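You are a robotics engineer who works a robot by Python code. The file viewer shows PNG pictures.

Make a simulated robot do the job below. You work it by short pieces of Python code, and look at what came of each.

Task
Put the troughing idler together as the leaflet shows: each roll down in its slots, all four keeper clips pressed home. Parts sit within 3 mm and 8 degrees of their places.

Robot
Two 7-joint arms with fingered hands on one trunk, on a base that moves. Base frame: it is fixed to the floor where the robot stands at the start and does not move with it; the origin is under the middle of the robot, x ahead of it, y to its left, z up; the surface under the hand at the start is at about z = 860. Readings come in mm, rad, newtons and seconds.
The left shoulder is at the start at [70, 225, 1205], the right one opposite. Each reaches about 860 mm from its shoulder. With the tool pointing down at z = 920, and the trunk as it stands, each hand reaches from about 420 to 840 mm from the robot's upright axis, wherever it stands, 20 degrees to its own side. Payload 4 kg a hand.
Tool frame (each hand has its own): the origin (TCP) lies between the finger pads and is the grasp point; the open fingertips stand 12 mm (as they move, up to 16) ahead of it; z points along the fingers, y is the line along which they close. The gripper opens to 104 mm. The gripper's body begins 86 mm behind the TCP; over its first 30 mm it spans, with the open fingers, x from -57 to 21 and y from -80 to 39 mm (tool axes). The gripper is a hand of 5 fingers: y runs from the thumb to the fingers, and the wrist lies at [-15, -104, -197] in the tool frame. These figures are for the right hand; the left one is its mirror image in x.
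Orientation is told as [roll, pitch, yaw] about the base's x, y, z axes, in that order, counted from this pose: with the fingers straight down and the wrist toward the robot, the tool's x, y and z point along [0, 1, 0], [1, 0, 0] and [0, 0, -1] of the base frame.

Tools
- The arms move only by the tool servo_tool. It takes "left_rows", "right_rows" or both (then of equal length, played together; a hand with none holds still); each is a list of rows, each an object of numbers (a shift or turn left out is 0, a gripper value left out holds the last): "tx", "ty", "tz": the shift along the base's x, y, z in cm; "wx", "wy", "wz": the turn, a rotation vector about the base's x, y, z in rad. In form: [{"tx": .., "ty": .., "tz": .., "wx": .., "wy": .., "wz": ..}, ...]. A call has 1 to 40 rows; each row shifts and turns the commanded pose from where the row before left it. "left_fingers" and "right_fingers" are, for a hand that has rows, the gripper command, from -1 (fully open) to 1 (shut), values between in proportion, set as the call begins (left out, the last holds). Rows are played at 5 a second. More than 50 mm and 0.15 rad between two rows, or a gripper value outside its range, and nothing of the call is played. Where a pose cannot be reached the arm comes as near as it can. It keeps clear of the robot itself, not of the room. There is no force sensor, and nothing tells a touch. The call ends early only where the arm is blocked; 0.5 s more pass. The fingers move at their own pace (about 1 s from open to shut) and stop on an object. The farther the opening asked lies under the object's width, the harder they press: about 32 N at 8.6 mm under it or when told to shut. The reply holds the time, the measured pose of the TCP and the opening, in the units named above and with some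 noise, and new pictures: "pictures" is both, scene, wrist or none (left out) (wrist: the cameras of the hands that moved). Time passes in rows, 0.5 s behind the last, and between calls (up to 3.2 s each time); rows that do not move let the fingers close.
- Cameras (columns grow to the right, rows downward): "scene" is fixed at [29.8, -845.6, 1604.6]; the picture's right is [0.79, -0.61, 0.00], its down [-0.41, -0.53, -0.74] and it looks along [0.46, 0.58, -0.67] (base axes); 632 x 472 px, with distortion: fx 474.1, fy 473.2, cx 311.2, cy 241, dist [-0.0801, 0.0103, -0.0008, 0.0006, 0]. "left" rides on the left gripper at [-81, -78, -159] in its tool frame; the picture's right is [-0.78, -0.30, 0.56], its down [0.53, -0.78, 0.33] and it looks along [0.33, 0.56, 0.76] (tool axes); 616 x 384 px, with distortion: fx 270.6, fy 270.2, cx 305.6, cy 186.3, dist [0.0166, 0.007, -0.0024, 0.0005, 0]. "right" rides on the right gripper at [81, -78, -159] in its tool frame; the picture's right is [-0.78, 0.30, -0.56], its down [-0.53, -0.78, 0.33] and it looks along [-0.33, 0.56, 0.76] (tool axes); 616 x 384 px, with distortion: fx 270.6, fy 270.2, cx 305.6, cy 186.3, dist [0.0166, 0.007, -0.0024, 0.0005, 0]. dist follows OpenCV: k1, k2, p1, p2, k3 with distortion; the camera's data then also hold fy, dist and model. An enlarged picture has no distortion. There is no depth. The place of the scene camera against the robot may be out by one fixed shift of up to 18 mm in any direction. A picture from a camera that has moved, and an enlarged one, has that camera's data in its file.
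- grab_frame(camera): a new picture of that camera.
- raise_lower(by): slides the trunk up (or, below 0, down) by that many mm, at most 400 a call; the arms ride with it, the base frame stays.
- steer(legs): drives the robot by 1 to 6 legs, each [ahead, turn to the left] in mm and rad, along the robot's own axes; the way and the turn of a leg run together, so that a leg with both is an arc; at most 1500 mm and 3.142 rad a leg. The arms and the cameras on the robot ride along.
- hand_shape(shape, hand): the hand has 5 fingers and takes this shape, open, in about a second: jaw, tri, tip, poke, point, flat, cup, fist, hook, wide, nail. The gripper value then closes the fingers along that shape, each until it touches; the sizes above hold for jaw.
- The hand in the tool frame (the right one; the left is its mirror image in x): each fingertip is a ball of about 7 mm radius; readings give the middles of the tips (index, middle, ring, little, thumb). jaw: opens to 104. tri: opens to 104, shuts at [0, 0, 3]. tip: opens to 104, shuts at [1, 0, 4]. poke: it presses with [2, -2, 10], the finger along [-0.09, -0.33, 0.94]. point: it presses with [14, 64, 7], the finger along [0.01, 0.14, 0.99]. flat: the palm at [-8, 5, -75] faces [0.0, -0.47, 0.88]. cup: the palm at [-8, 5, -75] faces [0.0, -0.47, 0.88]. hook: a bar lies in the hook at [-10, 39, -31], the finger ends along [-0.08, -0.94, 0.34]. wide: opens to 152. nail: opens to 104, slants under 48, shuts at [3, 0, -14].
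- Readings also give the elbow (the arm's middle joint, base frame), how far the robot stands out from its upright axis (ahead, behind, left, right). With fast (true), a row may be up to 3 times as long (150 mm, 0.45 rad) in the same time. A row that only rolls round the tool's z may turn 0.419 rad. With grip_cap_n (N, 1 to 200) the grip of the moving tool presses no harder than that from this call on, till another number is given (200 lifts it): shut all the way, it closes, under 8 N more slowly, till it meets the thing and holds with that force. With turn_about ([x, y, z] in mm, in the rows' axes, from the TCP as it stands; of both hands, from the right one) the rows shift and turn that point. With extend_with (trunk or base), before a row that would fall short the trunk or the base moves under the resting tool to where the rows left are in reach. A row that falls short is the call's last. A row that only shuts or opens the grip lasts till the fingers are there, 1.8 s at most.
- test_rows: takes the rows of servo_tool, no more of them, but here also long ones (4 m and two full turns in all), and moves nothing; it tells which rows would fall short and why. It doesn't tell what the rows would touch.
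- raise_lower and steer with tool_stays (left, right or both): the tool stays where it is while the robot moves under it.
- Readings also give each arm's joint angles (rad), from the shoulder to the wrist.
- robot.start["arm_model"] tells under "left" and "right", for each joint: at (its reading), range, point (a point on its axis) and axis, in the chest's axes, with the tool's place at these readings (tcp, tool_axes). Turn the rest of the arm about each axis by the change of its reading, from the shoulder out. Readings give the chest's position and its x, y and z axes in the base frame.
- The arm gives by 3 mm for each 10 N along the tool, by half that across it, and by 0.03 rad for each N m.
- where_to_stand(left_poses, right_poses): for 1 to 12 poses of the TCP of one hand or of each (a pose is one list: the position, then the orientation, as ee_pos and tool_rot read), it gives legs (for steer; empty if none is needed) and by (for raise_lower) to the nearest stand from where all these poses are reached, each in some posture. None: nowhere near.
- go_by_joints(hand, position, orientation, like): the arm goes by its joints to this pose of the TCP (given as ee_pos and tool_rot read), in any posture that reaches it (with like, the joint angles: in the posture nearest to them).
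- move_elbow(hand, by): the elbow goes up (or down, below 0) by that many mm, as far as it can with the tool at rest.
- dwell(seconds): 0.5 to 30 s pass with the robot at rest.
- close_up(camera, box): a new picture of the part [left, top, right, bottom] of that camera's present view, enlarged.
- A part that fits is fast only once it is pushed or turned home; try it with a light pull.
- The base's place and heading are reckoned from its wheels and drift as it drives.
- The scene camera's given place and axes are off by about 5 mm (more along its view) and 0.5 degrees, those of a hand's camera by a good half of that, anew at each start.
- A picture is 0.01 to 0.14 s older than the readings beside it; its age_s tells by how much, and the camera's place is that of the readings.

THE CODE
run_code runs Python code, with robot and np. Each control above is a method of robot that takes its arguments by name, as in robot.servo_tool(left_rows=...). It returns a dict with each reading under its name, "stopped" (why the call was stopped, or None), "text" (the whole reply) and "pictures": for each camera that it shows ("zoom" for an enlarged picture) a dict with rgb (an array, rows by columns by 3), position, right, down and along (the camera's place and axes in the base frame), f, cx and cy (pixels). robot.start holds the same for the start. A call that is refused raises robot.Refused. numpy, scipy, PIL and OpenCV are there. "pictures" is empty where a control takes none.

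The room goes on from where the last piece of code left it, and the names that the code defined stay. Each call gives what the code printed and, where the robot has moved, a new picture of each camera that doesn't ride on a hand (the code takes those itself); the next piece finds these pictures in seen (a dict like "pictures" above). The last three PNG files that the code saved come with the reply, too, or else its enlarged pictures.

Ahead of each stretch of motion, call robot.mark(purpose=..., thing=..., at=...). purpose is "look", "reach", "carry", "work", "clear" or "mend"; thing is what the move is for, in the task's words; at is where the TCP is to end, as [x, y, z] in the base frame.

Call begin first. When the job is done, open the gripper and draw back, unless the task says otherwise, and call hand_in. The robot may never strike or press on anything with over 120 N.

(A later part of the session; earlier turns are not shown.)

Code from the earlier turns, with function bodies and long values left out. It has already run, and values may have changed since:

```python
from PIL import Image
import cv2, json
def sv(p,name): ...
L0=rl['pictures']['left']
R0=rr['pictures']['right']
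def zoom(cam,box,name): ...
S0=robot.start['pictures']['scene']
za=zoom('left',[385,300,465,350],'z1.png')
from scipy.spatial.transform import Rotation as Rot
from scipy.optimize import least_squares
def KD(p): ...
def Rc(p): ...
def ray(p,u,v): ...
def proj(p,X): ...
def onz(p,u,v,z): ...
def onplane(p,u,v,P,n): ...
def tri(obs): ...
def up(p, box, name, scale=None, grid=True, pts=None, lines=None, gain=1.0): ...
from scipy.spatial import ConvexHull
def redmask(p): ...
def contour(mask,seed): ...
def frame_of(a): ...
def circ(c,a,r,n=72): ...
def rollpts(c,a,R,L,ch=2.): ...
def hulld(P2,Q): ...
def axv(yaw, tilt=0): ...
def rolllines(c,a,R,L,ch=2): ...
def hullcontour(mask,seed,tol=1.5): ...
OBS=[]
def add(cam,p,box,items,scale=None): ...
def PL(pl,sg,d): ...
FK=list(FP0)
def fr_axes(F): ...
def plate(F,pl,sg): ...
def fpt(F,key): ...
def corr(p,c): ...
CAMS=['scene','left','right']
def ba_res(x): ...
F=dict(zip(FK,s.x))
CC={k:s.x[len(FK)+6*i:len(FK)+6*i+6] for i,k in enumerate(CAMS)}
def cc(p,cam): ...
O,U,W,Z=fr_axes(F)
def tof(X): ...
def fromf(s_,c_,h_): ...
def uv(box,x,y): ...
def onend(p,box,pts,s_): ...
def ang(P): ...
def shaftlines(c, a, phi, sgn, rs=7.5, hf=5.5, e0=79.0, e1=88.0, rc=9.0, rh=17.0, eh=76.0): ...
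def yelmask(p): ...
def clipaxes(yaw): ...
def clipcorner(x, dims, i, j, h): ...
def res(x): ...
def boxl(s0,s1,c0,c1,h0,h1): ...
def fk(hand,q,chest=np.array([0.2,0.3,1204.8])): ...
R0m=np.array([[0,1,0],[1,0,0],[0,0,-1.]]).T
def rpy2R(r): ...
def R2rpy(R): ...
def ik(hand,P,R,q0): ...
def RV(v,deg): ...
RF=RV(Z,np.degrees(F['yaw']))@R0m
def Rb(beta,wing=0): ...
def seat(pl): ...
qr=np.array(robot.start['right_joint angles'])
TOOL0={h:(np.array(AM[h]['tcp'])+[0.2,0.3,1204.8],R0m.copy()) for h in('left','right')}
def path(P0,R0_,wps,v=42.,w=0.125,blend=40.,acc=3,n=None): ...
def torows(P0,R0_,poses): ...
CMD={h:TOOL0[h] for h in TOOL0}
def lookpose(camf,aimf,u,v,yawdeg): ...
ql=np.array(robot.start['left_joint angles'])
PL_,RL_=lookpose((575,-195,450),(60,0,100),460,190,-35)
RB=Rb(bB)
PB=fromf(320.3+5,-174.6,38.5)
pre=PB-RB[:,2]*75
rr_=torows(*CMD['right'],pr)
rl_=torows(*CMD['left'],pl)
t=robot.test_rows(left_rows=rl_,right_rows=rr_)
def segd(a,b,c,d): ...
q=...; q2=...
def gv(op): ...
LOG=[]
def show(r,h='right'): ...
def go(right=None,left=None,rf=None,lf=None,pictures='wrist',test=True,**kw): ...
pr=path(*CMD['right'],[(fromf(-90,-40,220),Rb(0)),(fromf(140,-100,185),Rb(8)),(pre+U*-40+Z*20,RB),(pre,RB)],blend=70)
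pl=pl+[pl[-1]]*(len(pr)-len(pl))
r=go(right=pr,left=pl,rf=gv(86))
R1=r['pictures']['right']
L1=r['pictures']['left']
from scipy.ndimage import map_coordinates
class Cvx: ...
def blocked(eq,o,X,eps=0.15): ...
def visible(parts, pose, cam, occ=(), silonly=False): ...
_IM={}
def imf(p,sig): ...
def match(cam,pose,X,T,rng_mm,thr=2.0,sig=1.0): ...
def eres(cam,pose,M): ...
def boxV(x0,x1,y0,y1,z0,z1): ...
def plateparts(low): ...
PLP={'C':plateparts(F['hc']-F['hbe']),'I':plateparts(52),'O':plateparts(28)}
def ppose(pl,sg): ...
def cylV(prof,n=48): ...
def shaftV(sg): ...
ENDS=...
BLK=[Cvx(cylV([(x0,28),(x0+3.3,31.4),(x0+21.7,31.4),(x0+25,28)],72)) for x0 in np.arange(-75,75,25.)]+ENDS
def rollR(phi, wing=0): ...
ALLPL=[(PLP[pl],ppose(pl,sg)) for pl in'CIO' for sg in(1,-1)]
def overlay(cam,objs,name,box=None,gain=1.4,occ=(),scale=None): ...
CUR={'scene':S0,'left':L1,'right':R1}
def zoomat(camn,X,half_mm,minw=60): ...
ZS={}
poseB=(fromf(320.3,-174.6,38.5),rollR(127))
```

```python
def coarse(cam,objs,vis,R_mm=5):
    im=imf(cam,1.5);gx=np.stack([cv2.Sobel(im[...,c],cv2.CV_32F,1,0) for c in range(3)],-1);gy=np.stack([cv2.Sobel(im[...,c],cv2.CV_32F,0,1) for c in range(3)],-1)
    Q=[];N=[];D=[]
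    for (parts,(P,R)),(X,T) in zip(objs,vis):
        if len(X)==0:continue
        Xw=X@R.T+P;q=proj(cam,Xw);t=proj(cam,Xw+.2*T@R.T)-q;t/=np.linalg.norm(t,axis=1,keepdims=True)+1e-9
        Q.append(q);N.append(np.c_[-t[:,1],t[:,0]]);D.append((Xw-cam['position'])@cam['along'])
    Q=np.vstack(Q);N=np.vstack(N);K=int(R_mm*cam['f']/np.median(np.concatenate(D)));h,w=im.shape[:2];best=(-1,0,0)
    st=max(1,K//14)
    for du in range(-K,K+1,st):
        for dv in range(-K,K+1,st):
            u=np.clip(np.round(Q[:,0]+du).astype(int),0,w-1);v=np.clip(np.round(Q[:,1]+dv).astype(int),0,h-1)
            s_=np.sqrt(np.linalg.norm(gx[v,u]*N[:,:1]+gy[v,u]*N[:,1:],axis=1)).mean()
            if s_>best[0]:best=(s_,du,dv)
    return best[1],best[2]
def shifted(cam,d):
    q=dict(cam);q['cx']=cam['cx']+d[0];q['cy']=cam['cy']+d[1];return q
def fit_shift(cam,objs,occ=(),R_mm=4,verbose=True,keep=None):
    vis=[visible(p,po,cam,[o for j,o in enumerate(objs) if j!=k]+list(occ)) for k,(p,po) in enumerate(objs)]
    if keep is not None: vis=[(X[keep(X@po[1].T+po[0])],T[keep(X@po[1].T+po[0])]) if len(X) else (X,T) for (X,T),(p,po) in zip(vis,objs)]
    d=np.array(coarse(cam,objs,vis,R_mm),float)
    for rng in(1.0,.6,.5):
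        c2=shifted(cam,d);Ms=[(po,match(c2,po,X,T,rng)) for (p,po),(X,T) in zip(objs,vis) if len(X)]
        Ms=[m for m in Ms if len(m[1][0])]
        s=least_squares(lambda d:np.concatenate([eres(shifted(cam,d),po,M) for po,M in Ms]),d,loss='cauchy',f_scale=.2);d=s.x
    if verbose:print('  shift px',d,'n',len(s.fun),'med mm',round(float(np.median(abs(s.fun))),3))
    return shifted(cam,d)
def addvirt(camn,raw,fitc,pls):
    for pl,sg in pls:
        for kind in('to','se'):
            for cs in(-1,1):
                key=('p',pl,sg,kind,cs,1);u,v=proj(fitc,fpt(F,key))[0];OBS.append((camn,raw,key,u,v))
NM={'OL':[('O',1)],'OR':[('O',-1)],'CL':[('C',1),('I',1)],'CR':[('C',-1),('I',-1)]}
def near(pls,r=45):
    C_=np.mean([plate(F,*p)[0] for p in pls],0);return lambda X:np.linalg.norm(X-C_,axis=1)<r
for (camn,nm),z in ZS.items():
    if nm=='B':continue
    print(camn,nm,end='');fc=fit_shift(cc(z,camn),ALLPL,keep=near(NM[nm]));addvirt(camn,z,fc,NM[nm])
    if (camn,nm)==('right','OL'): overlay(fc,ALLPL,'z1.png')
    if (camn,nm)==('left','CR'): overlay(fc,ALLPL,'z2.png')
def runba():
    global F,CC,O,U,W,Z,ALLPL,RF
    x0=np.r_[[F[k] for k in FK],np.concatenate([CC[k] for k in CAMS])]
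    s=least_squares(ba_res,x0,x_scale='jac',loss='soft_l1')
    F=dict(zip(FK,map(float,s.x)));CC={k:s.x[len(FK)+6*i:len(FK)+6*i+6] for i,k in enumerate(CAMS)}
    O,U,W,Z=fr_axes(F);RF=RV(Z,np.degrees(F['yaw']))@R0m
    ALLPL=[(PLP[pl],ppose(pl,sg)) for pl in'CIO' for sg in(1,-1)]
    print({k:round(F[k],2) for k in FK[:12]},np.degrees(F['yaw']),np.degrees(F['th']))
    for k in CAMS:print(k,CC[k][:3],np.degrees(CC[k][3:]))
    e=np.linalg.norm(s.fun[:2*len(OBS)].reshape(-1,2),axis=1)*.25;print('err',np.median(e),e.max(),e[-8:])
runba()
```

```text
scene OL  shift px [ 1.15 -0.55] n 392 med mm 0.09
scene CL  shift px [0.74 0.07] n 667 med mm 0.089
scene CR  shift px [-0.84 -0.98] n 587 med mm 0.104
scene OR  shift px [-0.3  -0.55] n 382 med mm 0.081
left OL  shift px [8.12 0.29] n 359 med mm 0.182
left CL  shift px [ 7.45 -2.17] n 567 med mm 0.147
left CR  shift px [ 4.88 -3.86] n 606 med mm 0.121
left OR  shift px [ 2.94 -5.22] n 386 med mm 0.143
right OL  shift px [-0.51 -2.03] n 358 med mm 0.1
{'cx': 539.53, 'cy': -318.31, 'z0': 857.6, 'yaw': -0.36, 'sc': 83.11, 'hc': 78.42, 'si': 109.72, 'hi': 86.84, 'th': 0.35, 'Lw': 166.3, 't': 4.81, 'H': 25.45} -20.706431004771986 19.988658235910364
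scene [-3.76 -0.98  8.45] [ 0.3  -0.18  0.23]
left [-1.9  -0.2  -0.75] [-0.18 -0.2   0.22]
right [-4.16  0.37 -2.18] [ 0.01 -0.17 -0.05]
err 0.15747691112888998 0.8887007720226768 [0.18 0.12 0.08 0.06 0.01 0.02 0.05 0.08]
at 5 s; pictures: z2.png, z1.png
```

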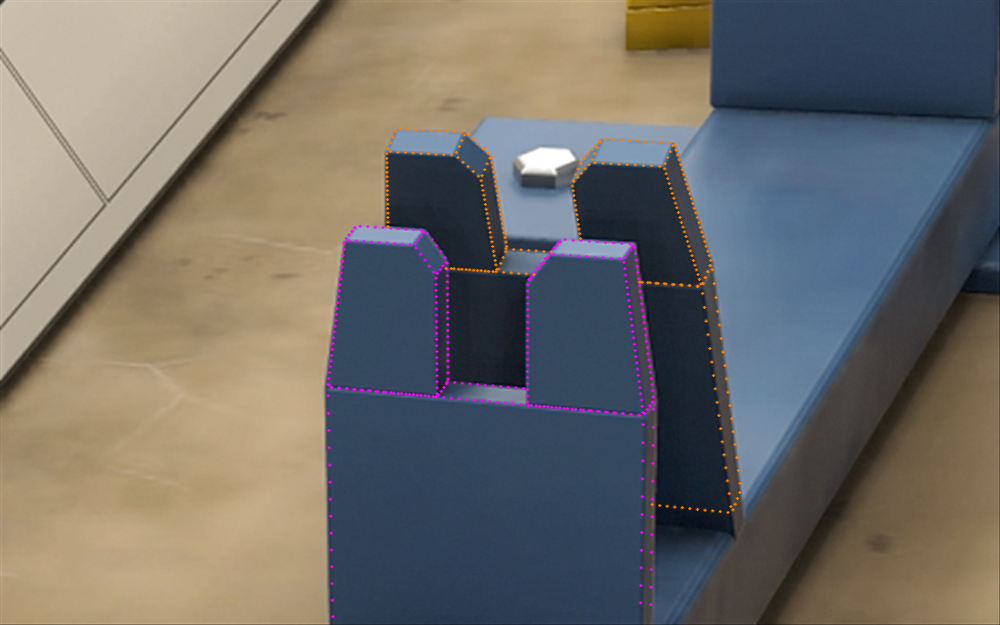

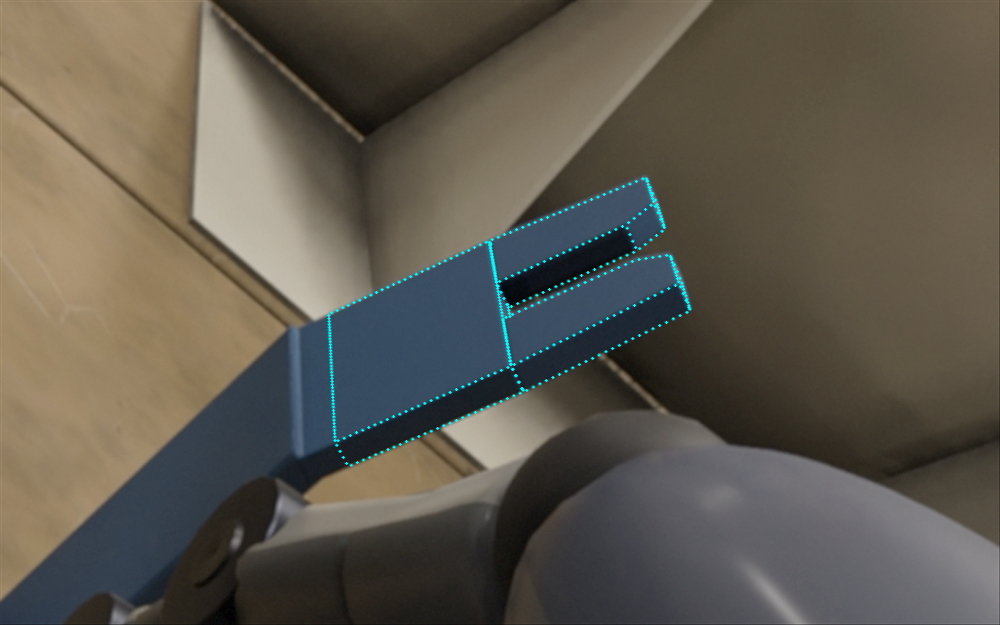

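```python
PLP={'C':plateparts(F['hc']-F['hbe']),'I':plateparts(52),'O':plateparts(33.5)}
ALLPL=[(PLP[pl],ppose(pl,sg)) for pl in'CIO' for sg in(1,-1)]
def dpose(po,x): return po[0]+po[1]@x[:3],po[1]@Rot.from_rotvec(x[3:]).as_matrix()
def fit_pose(parts,pose,cams,occ=(),sig=(3,3,3,.1,.03,.03),rngs=(2.5,1.5,1,.6,.5),keep=None,verbose=True,sigm=1.0):
    x=np.zeros(6);sig=np.array(sig,float)
    for rng in rngs:
        po=dpose(pose,x);Ms=[]
        for i,c in enumerate(cams):
            X,T=visible(parts,po,c,occ)
            if keep is not None and keep[i] is not None: m=keep[i](X,proj(c,X@po[1].T+po[0]));X,T=X[m],T[m]
            Ms.append(match(c,po,X,T,rng,sig=sigm))
        s=least_squares(lambda x:np.concatenate([eres(c,dpose(pose,x),M) for c,M in zip(cams,Ms)]+[x/sig*.3]),x,loss='cauchy',f_scale=max(.2,rng/4),x_scale=[1,1,1,.02,.01,.01]);x=s.x
    if verbose:
        sd=np.sqrt(np.diag(np.linalg.inv(s.jac.T@s.jac)))*.5
        print('  fit d',x[:3],np.degrees(x[3:]),'sd',sd[:3],np.degrees(sd[3:]),[(len(M[0]),round(float(np.median(abs(eres(c,dpose(pose,x),M)))),2)) for c,M in zip(cams,Ms)])
    return dpose(pose,x)
def rollinfo(po):
    P,R=po;a=R[:,0];zf=R[:,2];_,e1,e2=frame_of(a)
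    print('  centre',tof(P),'yaw',round(np.degrees(np.arctan2(-a@W,a@U)),2),'tilt',round(np.degrees(np.arcsin(a[2])),2),'phi',round(np.degrees(np.arctan2(zf@e2,zf@e1))%180,1))
BLK=[Cvx(cylV([(x0,27),(x0+4,31),(x0+21,31),(x0+25,27)],72)) for x0 in np.arange(-75,75,25.)]+ENDS
poseB=(fromf(320.3,-174.6,38.5),rollR(127))
zr2=zoomat('right',poseB[0]+83*U,16,minw=50);zs2_=zoomat('scene',poseB[0]-83*U,16,minw=50)
cams=[cc(ZS['right','B'],'right'),cc(ZS['scene','B'],'scene'),cc(zr2,'right'),cc(zs2_,'scene'),cc(za,'left')]
poseB=fit_pose(BLK,poseB,cams);rollinfo(poseB)
overlay(cams[0],[(BLK,poseB)],'z1.png',gain=1.8);overlay(cams[3],[(BLK,poseB)],'z2.png',gain=1.8);overlay(cams[2],[(BLK,poseB)],'z3.png',gain=1.5)
```

```text
fit d [-0.23  0.37  1.4 ] [ 0.89 -0.36  0.13] sd [0.03 0.04 0.06] [0.66 0.06 0.03] [(1152, 0.21), (944, 0.18), (287, 0.13), (720, 0.17), (501, 0.19)]
  centre [ 320.07 -175.74   39.4 ] yaw 0.32 tilt 0.21 phi 126.1
at 5 s; pictures: z1.png, z2.png, z3.png
```

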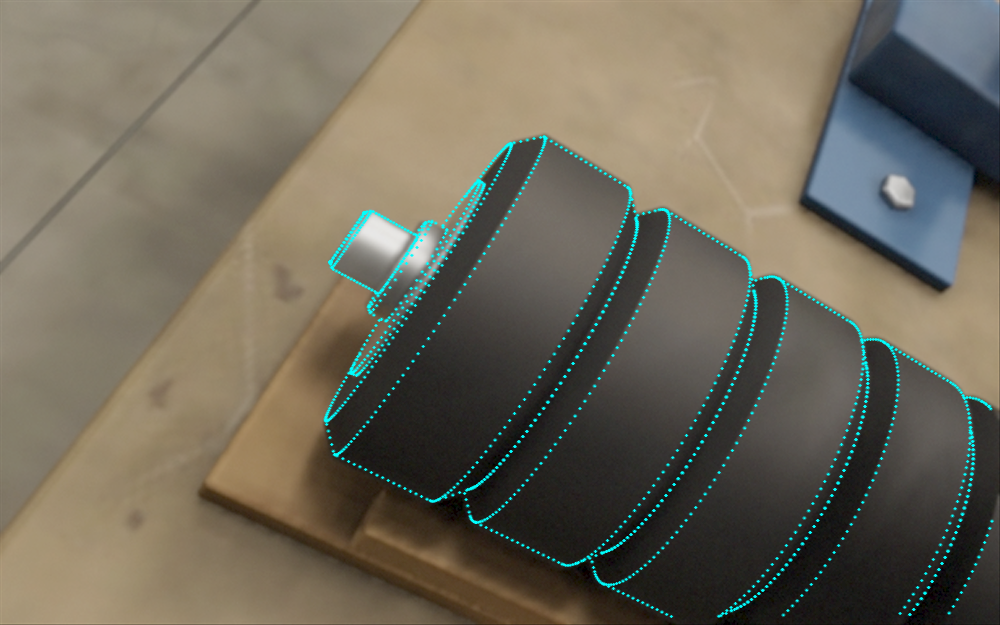

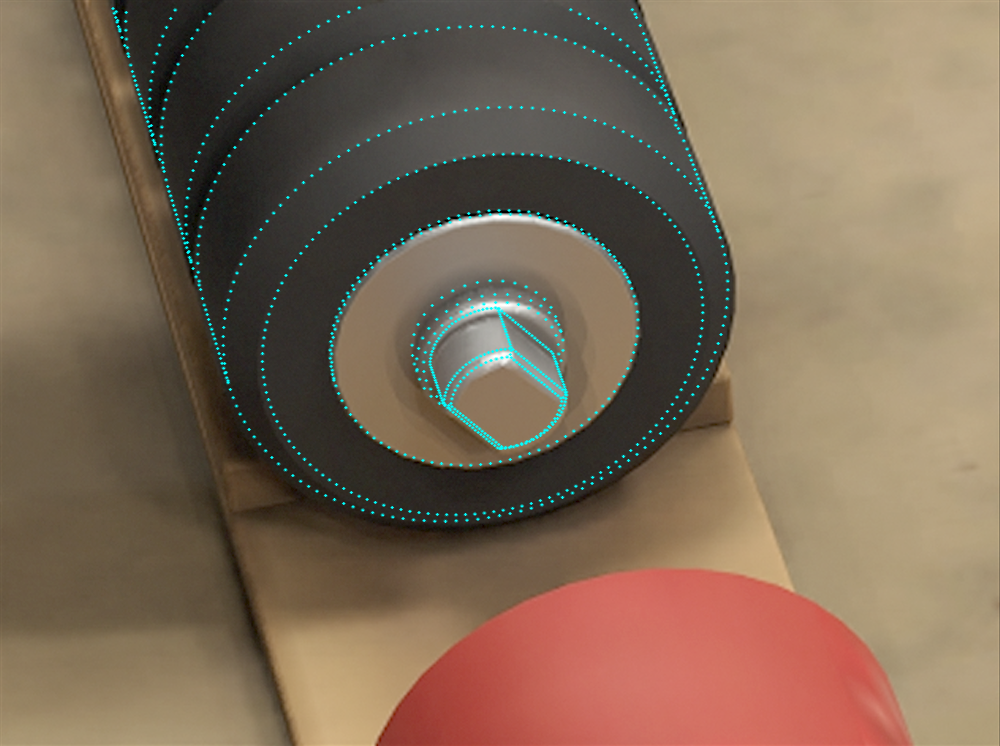

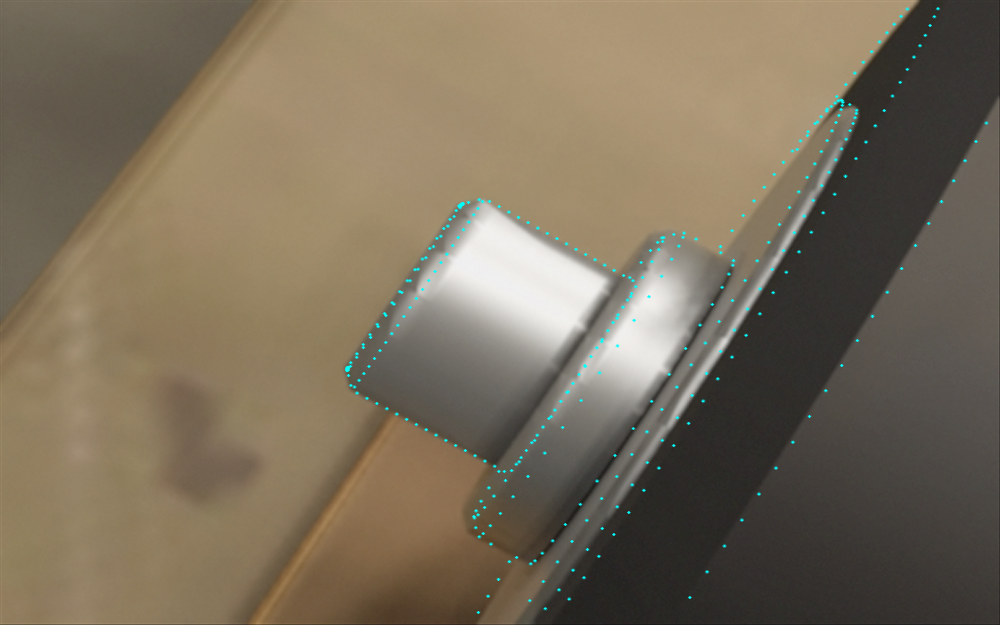

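```python
RB=Rb(18);PB=poseB[0]+5.5*U
r=go(right=path(*CMD['right'],[(PB,RB)],v=28,acc=2),pictures='none')
r=go(right=[CMD['right']],rf=1.0,test=False)
print(r['right_fingertips'])
CUR['right']=r['pictures']['right'];sv(CUR['right'],'z1.png')
```

```text
t 6.2 stopped None | pos [ 324.54 -175.74   40.  ] cmd [ 325.57 -175.74   39.4 ] open 83.7 q [1.454, -0.03, -1.934, 1.765, 0.625, -1.854, 2.224] elbow [  62.46 -176.73  298.9 ] chest z 1200.9
t 7.9 stopped None | pos [ 324.84 -176.06   40.2 ] cmd [ 325.57 -175.74   39.4 ] open 50.6 q [1.456, -0.028, -1.934, 1.768, 0.625, -1.85, 2.22] elbow [  63.5 -178.2  298.4] chest z 1200.9
[[6.2, 36.2, 3.7], [-11.2, 36.0, 4.1], [-27.8, 37.1, 0.1], [-43.3, 33.9, -11.5], [-0.5, -34.9, 3.4]]
at 8 s; pictures: scene, z1.png
```

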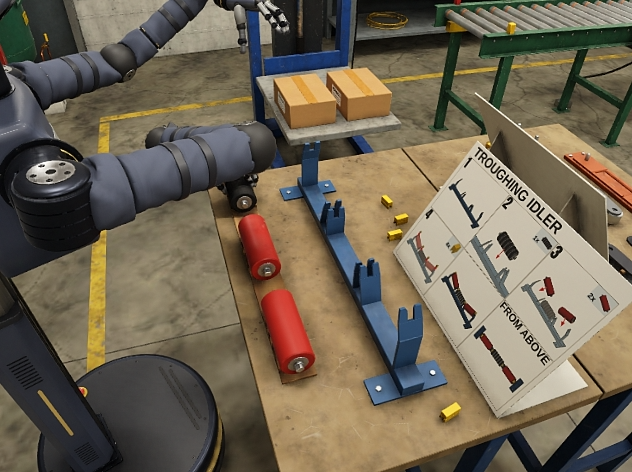

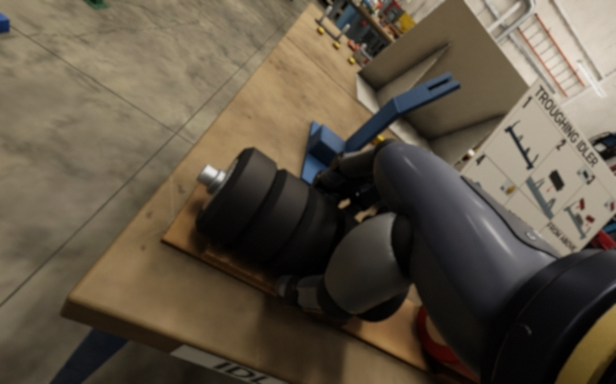

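```python
MOUNT={}
for h,p in(('right',R0),('left',L0)):
    Rt=R0m;MOUNT[h]=(Rt.T@(np.array(p['position'])-TOOL0[h][0]),Rt.T@Rc(p).T)
def toolpose(p,h='right'):
    Rt=Rc(p).T@MOUNT[h][1].T;return np.array(p['position'])-Rt@MOUNT[h][0],Rt
def rel(A,B): return A[1].T@(B[0]-A[0]),A[1].T@B[1]
def mul(A,B): return A[0]+A[1]@B[0],A[1]@B[1]
def inv(A): return -A[1].T@A[0],A[1].T
def perr(A,B): return np.array([(A[0]-B[0])@v for v in(U,W,Z)]),np.degrees([Rot.from_matrix(A[1]@B[1].T).as_rotvec()@v for v in(U,W,Z)])
print(MOUNT['right'][0],perr(toolpose(CUR['right']),CMD['right']),perr(toolpose(R1),pr[-1]))
a1=zoomat('right',poseB[0]+50*U,50);a2=zoomat('right',poseB[0]+83*U,16,minw=50);a3=zoomat('scene',poseB[0]-83*U,30,minw=50)
cams=[cc(a1,'right'),cc(a2,'right'),cc(a3,'scene')]
kp=[lambda X,q:X[:,0]>20,None,lambda X,q:X[:,0]<-50]
pB2=fit_pose(BLK,poseB,cams,keep=kp);rollinfo(pB2)
GR=rel(toolpose(CUR['right']),pB2);print(GR[0],GR[1])
overlay(cams[0],[(BLK,pB2)],'z1.png',gain=1.8);overlay(cams[2],[(BLK,pB2)],'z2.png',gain=1.8)
a4=robot.close_up(camera='left',box=[480,250,616,384])['pictures']['zoom'];up(a4,[0,0,616,384],'z3.png',gain=1.6,grid=False)
```

```text
[  80.8  -77.5 -159.8] (array([ 0.52, -0.4 ,  0.43]), array([ 0.22, -0.23,  0.41])) (array([-0.31,  0.36, -0.6 ]), array([ 0.13, -0.33,  0.01]))
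  fit d [ 0.63  0.53 -0.62] [-0.54  0.03  0.01] sd [0.05 0.05 0.1 ] [0.66 0.08 0.03] [(774, 0.15), (325, 0.1), (629, 0.22)]
  centre [ 320.71 -175.81   38.59] yaw 0.3 tilt 0.18 phi 126.7
[-5.38 -0.1   1.29] [[ 1.    0.01 -0.  ]
 [ 0.   -0.95 -0.32]
 [-0.01  0.32 -0.95]]
at 8 s; pictures: z1.png, z2.png, z3.png
```

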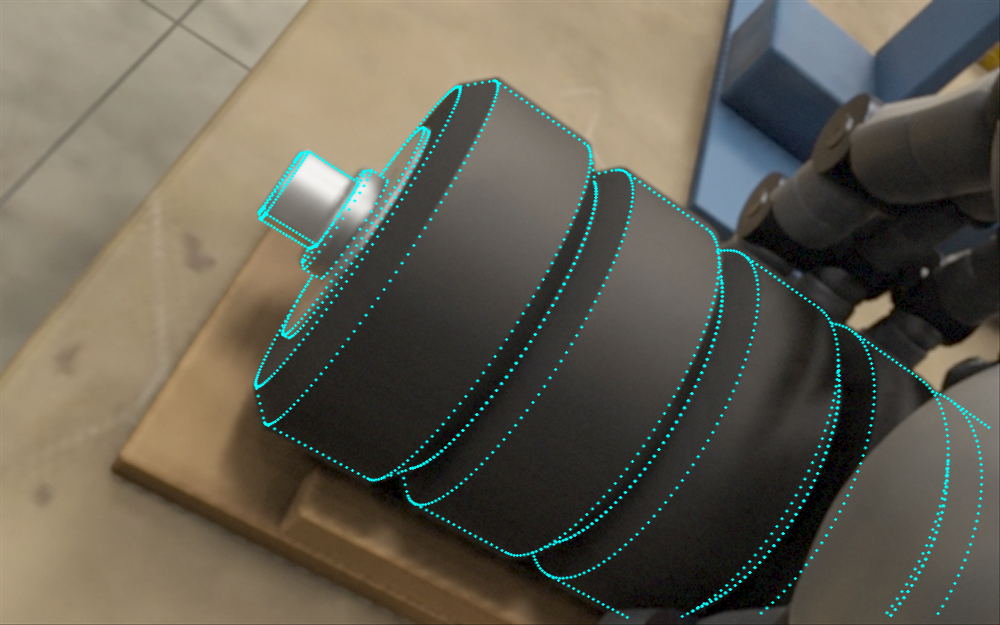

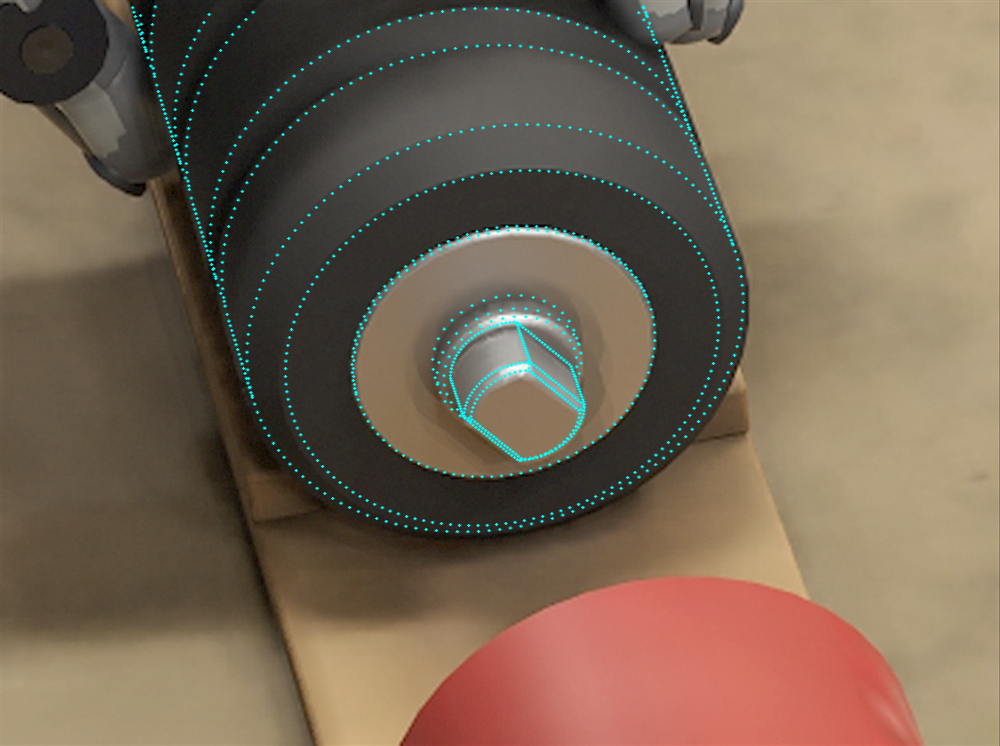

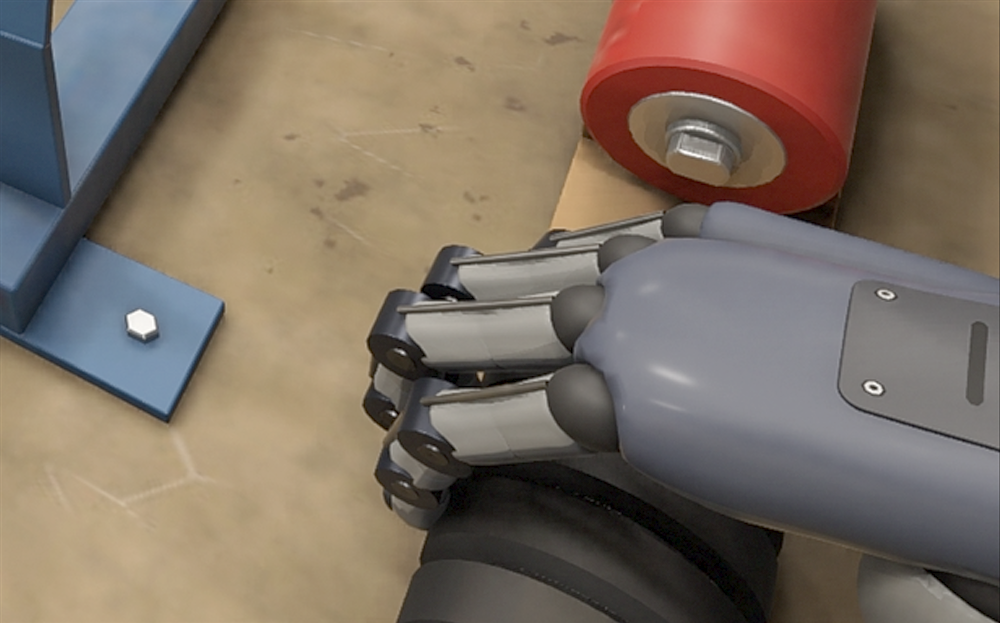

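```python
def toolfor(objpose): return mul(objpose,inv(GR))
def rp(s_,c_,h_,phi,wing=0): return toolfor((fromf(s_,c_,h_),rollR(phi,wing)))
SEATC=(seat('C')[0],rollR(90))
robot.mark(purpose='carry',thing='black centre roll',at=list(toolfor(SEATC)[0]))
wp=[rp(320,-175,110,126),rp(190,-125,162,115),rp(10,-10,162,92),rp(0,0,150,90),rp(0,0,120,90)]
r=go(right=path(*CMD['right'],wp,v=38,blend=35))
CUR['right']=r['pictures']['right'];sv(CUR['right'],'z1.png');print(r['right_fingertips'],perr(toolpose(CUR['right']),CMD['right']))
CUR['left']=robot.grab_frame(camera='left')['pictures']['left'];sv(CUR['left'],'z2.png')
```

```text
t 12.3 stopped None | pos [  6.46   1.8  121.1 ] cmd [  5.39   0.48 121.16] open 48.1 q [1.637, 1.035, -1.674, 1.742, 1.311, -1.374, 1.098] elbow [-270.6  -204.57  358.4 ] chest z 1203.9
[[5.5, 35.0, 4.3], [-11.2, 36.0, 4.1], [-27.6, 35.8, -1.2], [-42.1, 31.8, -12.1], [-0.2, -35.4, 2.7]] (array([ 1.62,  1.71, -0.5 ]), array([-0.21, -0.05, -0.09]))
at 12 s; pictures: scene, z1.png, z2.png
```

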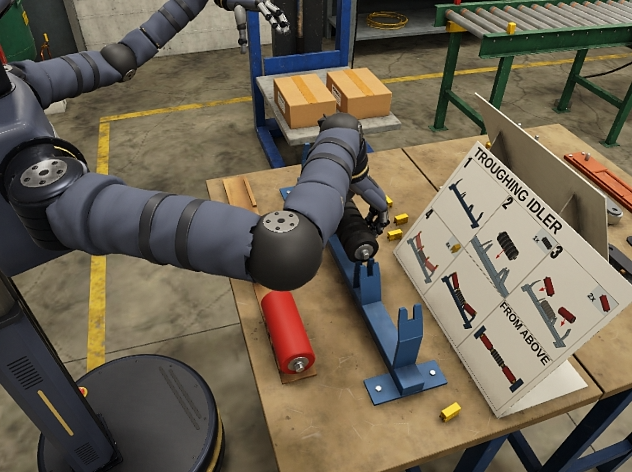

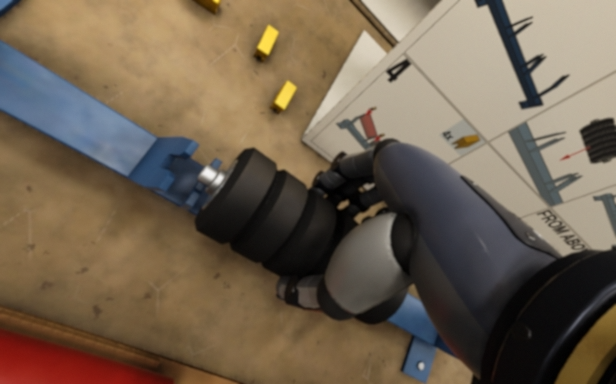

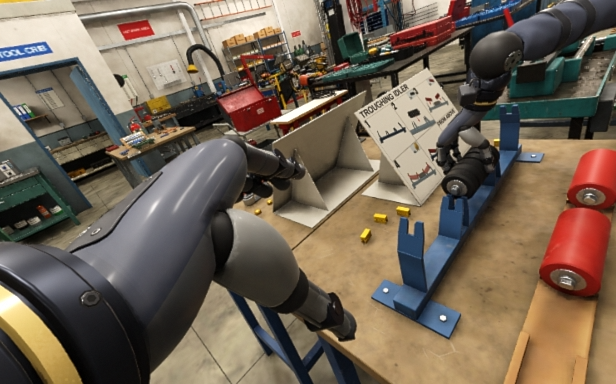

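```python
def fresh():
    for h in('right','left'): CUR[h]=robot.grab_frame(camera=h)['pictures'][h]
    return toolpose(CUR['right'])
TP=fresh();print(perr(TP,CMD['right']))
po=mul(TP,GR);rollinfo(po)
def views(specs,parts,po,occ=()):
    out=[]
    for camn,X,half,pls in specs:
        z=zoomat(camn,X,half,minw=50);c=cc(z,camn);print(camn,end='')
        out.append((fit_shift(c,ALLPL,occ=[(parts,po)]+list(occ),keep=near(pls,50),R_mm=3),z,camn,pls))
    return out
V=views([('right',fromf(75,0,108),42,NM['CL']),('left',fromf(83,0,112),42,NM['CL']),('scene',fromf(-83,0,108),42,NM['CR'])],BLK,po)
cams=[v[0] for v in V]
po2=fit_pose(BLK,po,cams,occ=ALLPL,keep=[lambda X,q:X[:,0]>20,lambda X,q:X[:,0]>20,lambda X,q:X[:,0]<-30]);rollinfo(po2)
for i,c in enumerate(cams): overlay(c,[(BLK,po2)]+ALLPL,f'z{i+1}.png',gain=1.7)
```

```text
(array([ 1.62,  1.71, -0.5 ]), array([-0.21, -0.05, -0.09]))
  centre [  1.62   1.7  119.5 ] yaw -0.09 tilt -0.05 phi 90.2
right  shift px [-6.54 -3.68] n 415 med mm 0.135
left  shift px [ 7.43 -4.81] n 511 med mm 0.103
scene  shift px [ 0.24 -0.72] n 548 med mm 0.112
  fit d [-1.67  1.06 -1.34] [-1.69  0.52 -1.01] sd [0.05 0.04 0.05] [0.8  0.05 0.03] [(698, 0.17), (599, 0.22), (608, 0.19)]
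  centre [ -0.04   0.64 118.16] yaw -1.11 tilt -0.55 phi 91.9
at 12 s; pictures: z1.png, z2.png, z3.png
```

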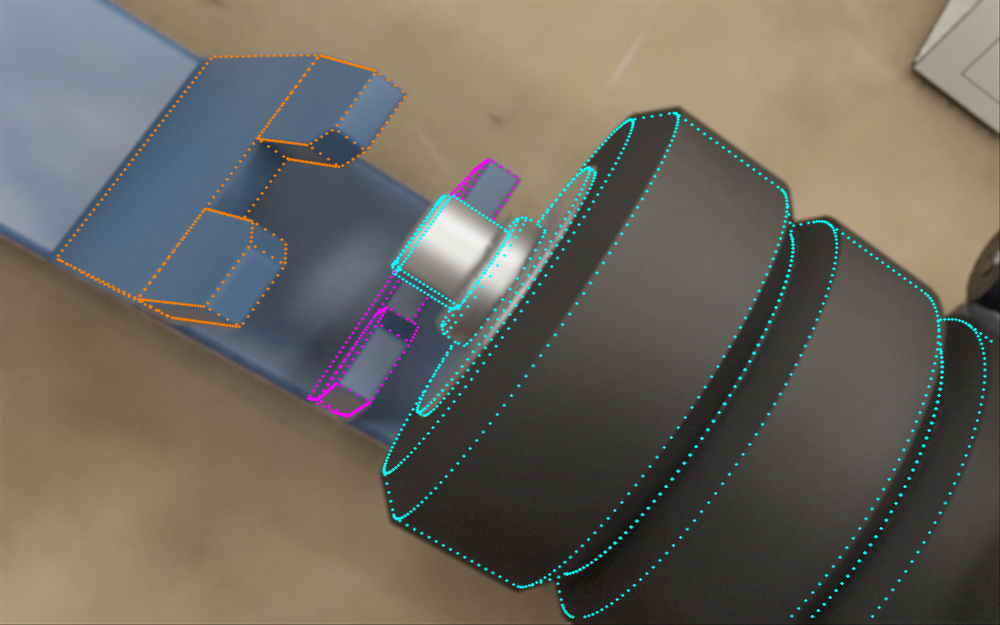

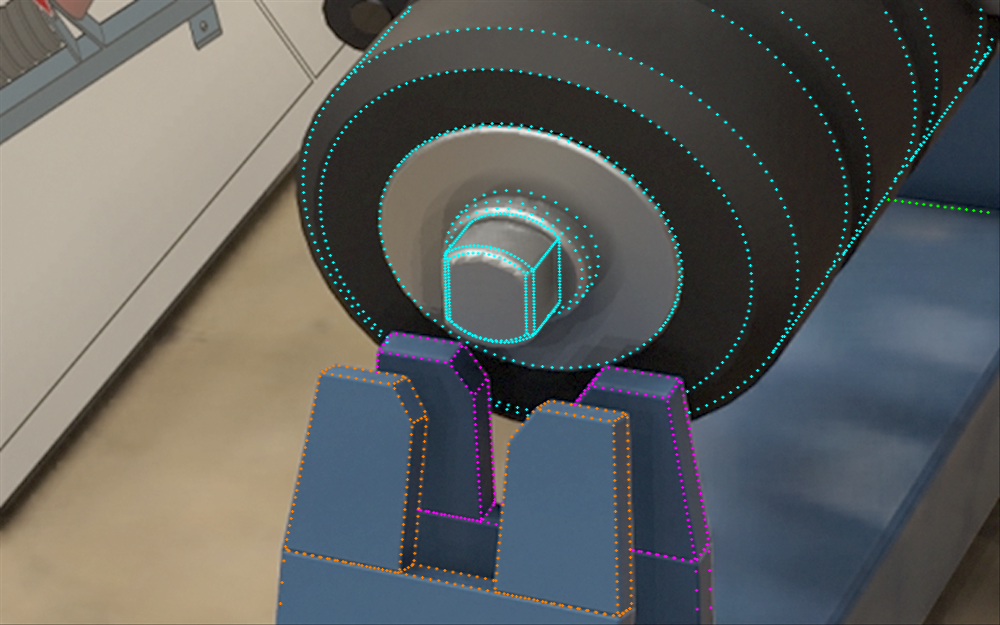

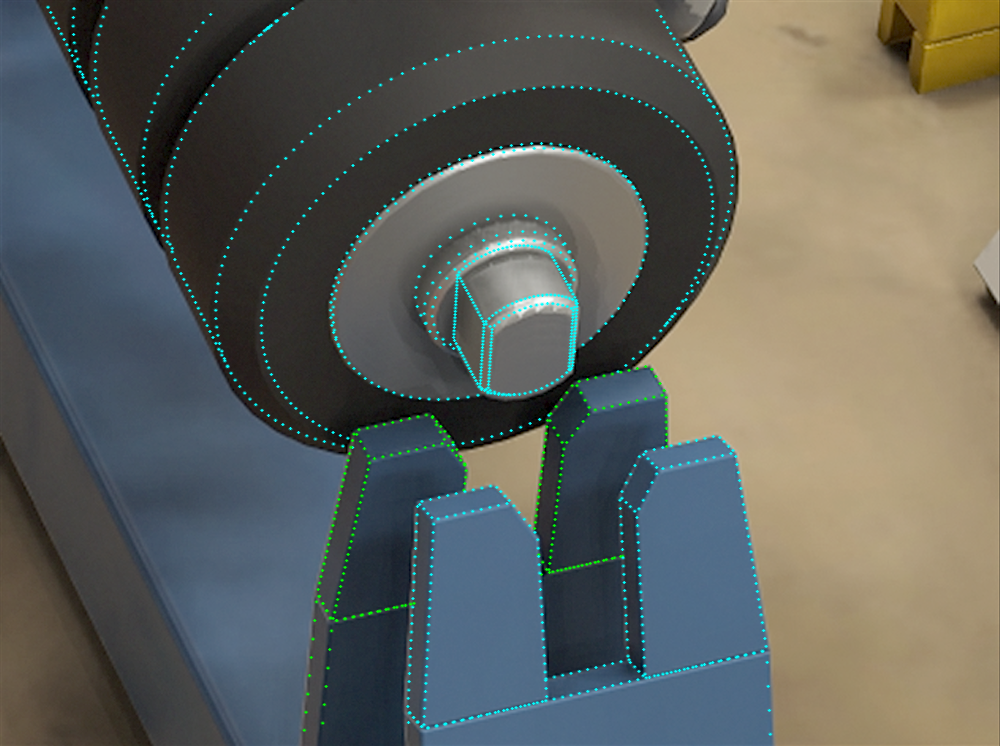

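```python
def correct(meas,want,h='right'):  # commanded tool pose that brings the held thing from meas to want
    return mul(mul(want,inv(meas)),CMD[h])
tgt=correct(po2,(fromf(0,0,108.5),rollR(90)))
r=go(right=path(*CMD['right'],[tgt],n=3),pictures='none')
TP0=TP;TP=fresh();print(perr(TP,CMD['right']))
po=mul(TP,rel(TP0,po2));rollinfo(po)
V=views([('right',fromf(75,0,104),42,NM['CL']),('left',fromf(83,0,108),42,NM['CL']),('scene',fromf(-83,0,104),42,NM['CR'])],BLK,po)
cams=[v[0] for v in V]
po2=fit_pose(BLK,po,cams,occ=ALLPL,keep=[lambda X,q:X[:,0]>20,lambda X,q:X[:,0]>20,lambda X,q:X[:,0]<-30]);rollinfo(po2)
zz=zoomat('right',fromf(82,0,106),15,minw=50);up(zz,[0,0,616,384],'z1.png',gain=1.5,grid=False)
overlay(cams[1],[(BLK,po2)]+ALLPL,'z2.png',gain=1.7);overlay(cams[2],[(BLK,po2)]+ALLPL,'z3.png',gain=1.7)
```

```text
t 13.2 stopped None | pos [  5.2  -0.4 112.7] cmd [  5.4   -0.16 111.56] open 47.7 q [1.616, 1.033, -1.672, 1.716, 1.34, -1.354, 1.054] elbow [-267.83 -200.06  351.6 ] chest z 1203.9
(array([1.48, 0.47, 0.1 ]), array([-0.04, -0.01, -0.06]))
  centre [ -0.18  -1.19 109.14] yaw 0.03 tilt 0.05 phi 89.8
right  shift px [-4.89 -3.73] n 406 med mm 0.134
left  shift px [ 6.99 -4.35] n 531 med mm 0.106
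scene  shift px [ 0.26 -0.65] n 542 med mm 0.114
  fit d [ 0.32 -0.26 -0.47] [-0.25 -0.47  1.01] sd [0.05 0.04 0.05] [0.74 0.04 0.03] [(599, 0.16), (643, 0.2), (626, 0.19)]
  centre [  0.14  -0.93 108.67] yaw 1.04 tilt 0.52 phi 90.1
at 13 s; pictures: scene, z1.png, z2.png, z3.png
```

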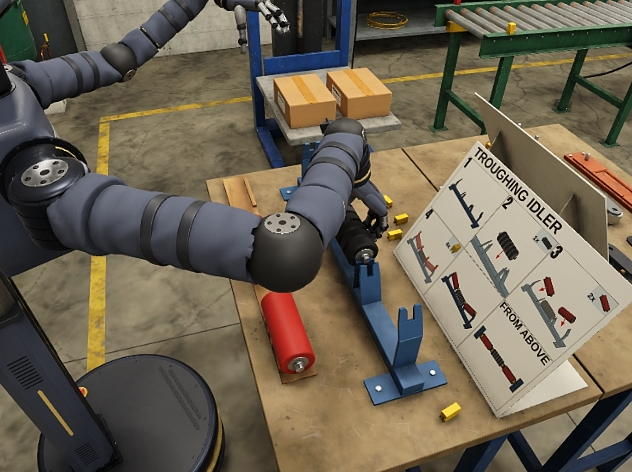

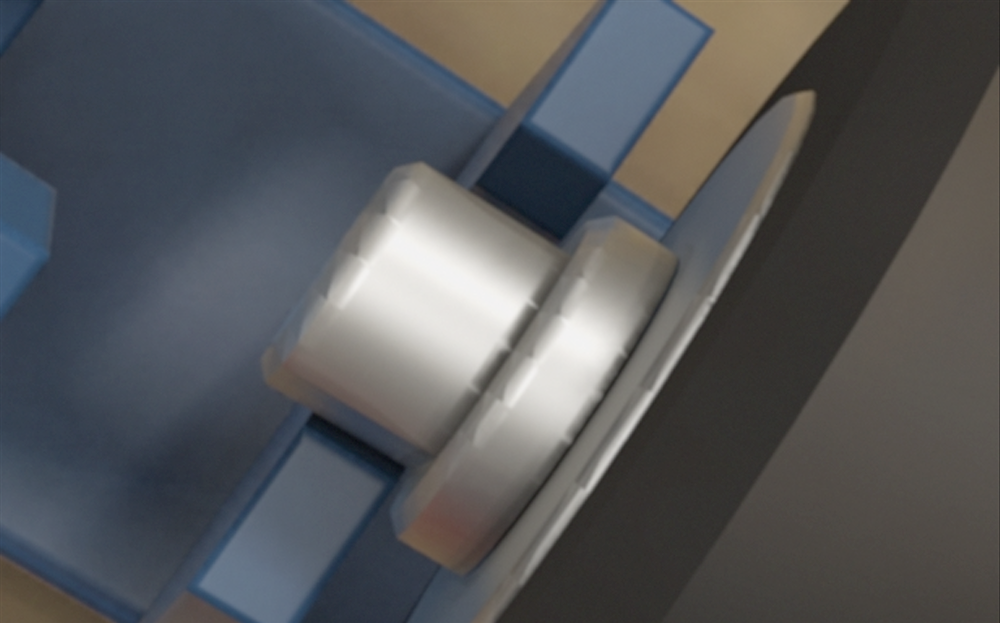

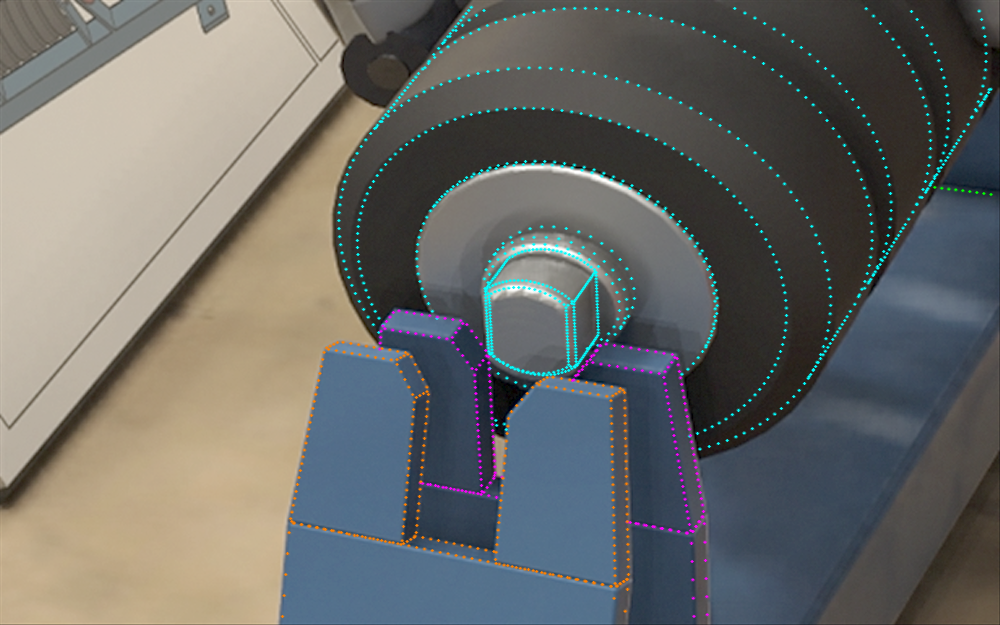

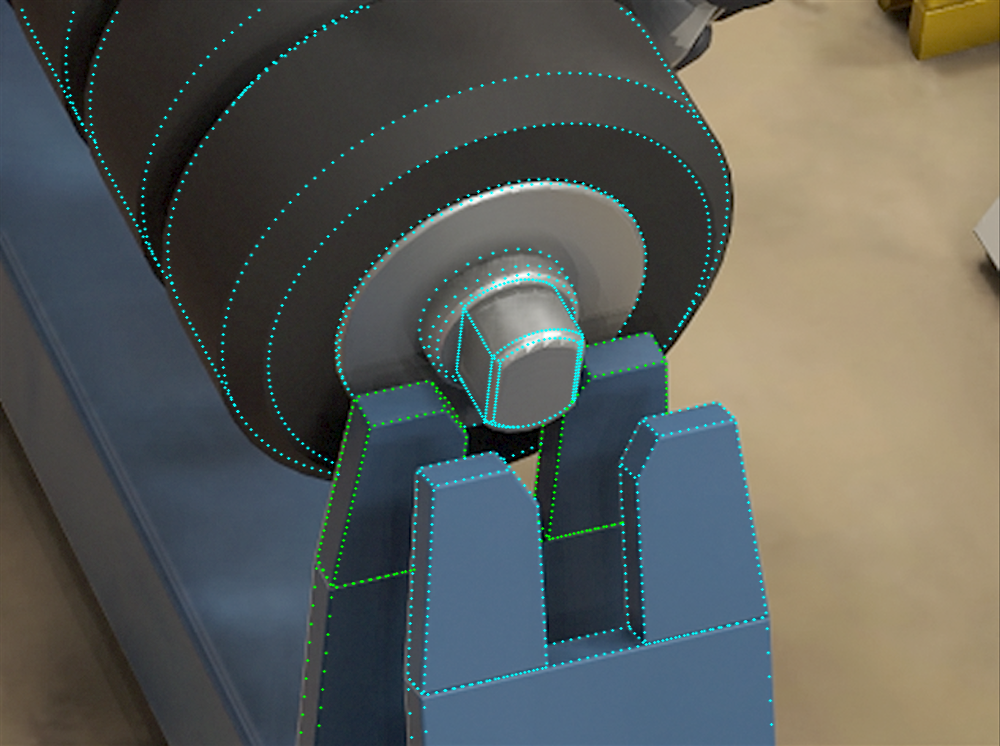

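```python
want=(fromf(0,0,97),RV(Z,0.4)@RV(W,0.2)@rollR(90))
tgt=correct(po2,want)
r=go(right=path(*CMD['right'],[tgt],n=4),pictures='none')
def checkB(h):
    global TP,TP0,po2,cams
    TP0=TP;TP=fresh();print(perr(TP,CMD['right']))
    po=mul(TP,rel(TP0,po2));rollinfo(po)
    V=views([('right',fromf(75,0,h),42,NM['CL']),('left',fromf(83,0,h),42,NM['CL']),('scene',fromf(-83,0,h),42,NM['CR'])],BLK,po)
    cams=[v[0] for v in V]
    po2=fit_pose(BLK,po,cams,occ=ALLPL,keep=[lambda X,q:X[:,0]>20,lambda X,q:X[:,0]>20,lambda X,q:X[:,0]<-30]);rollinfo(po2)
    for i,c in enumerate(cams): overlay(c,[(BLK,po2)]+ALLPL,f'z{i+1}.png',gain=1.7)
checkB(100)
```

```text
t 14.5 stopped None | pos [ 5.27  1.18 98.2 ] cmd [ 5.27  0.83 99.86] open 47.7 q [1.595, 1.028, -1.679, 1.71, 1.323, -1.342, 1.066] elbow [-269.28 -200.79  348.6 ] chest z 1203.9
(array([ 0.92, -0.28, -0.51]), array([ 0.02, -0.  ,  0.06]))
  centre [-0.56 -0.76 96.4 ] yaw 0.52 tilt 0.21 phi 89.9
right  shift px [-5.25 -1.65] n 391 med mm 0.101
left  shift px [ 7.63 -4.32] n 528 med mm 0.11
scene  shift px [ 0.25 -0.53] n 526 med mm 0.119
  fit d [ 0.17 -0.66  0.93] [-1.16 -0.53 -0.52] sd [0.05 0.05 0.05] [0.85 0.04 0.04] [(724, 0.16), (531, 0.22), (596, 0.18)]
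  centre [-0.39 -0.1  97.33] yaw -0.0 tilt 0.74 phi 91.1
at 14 s; pictures: scene, z1.png, z2.png, z3.png
```

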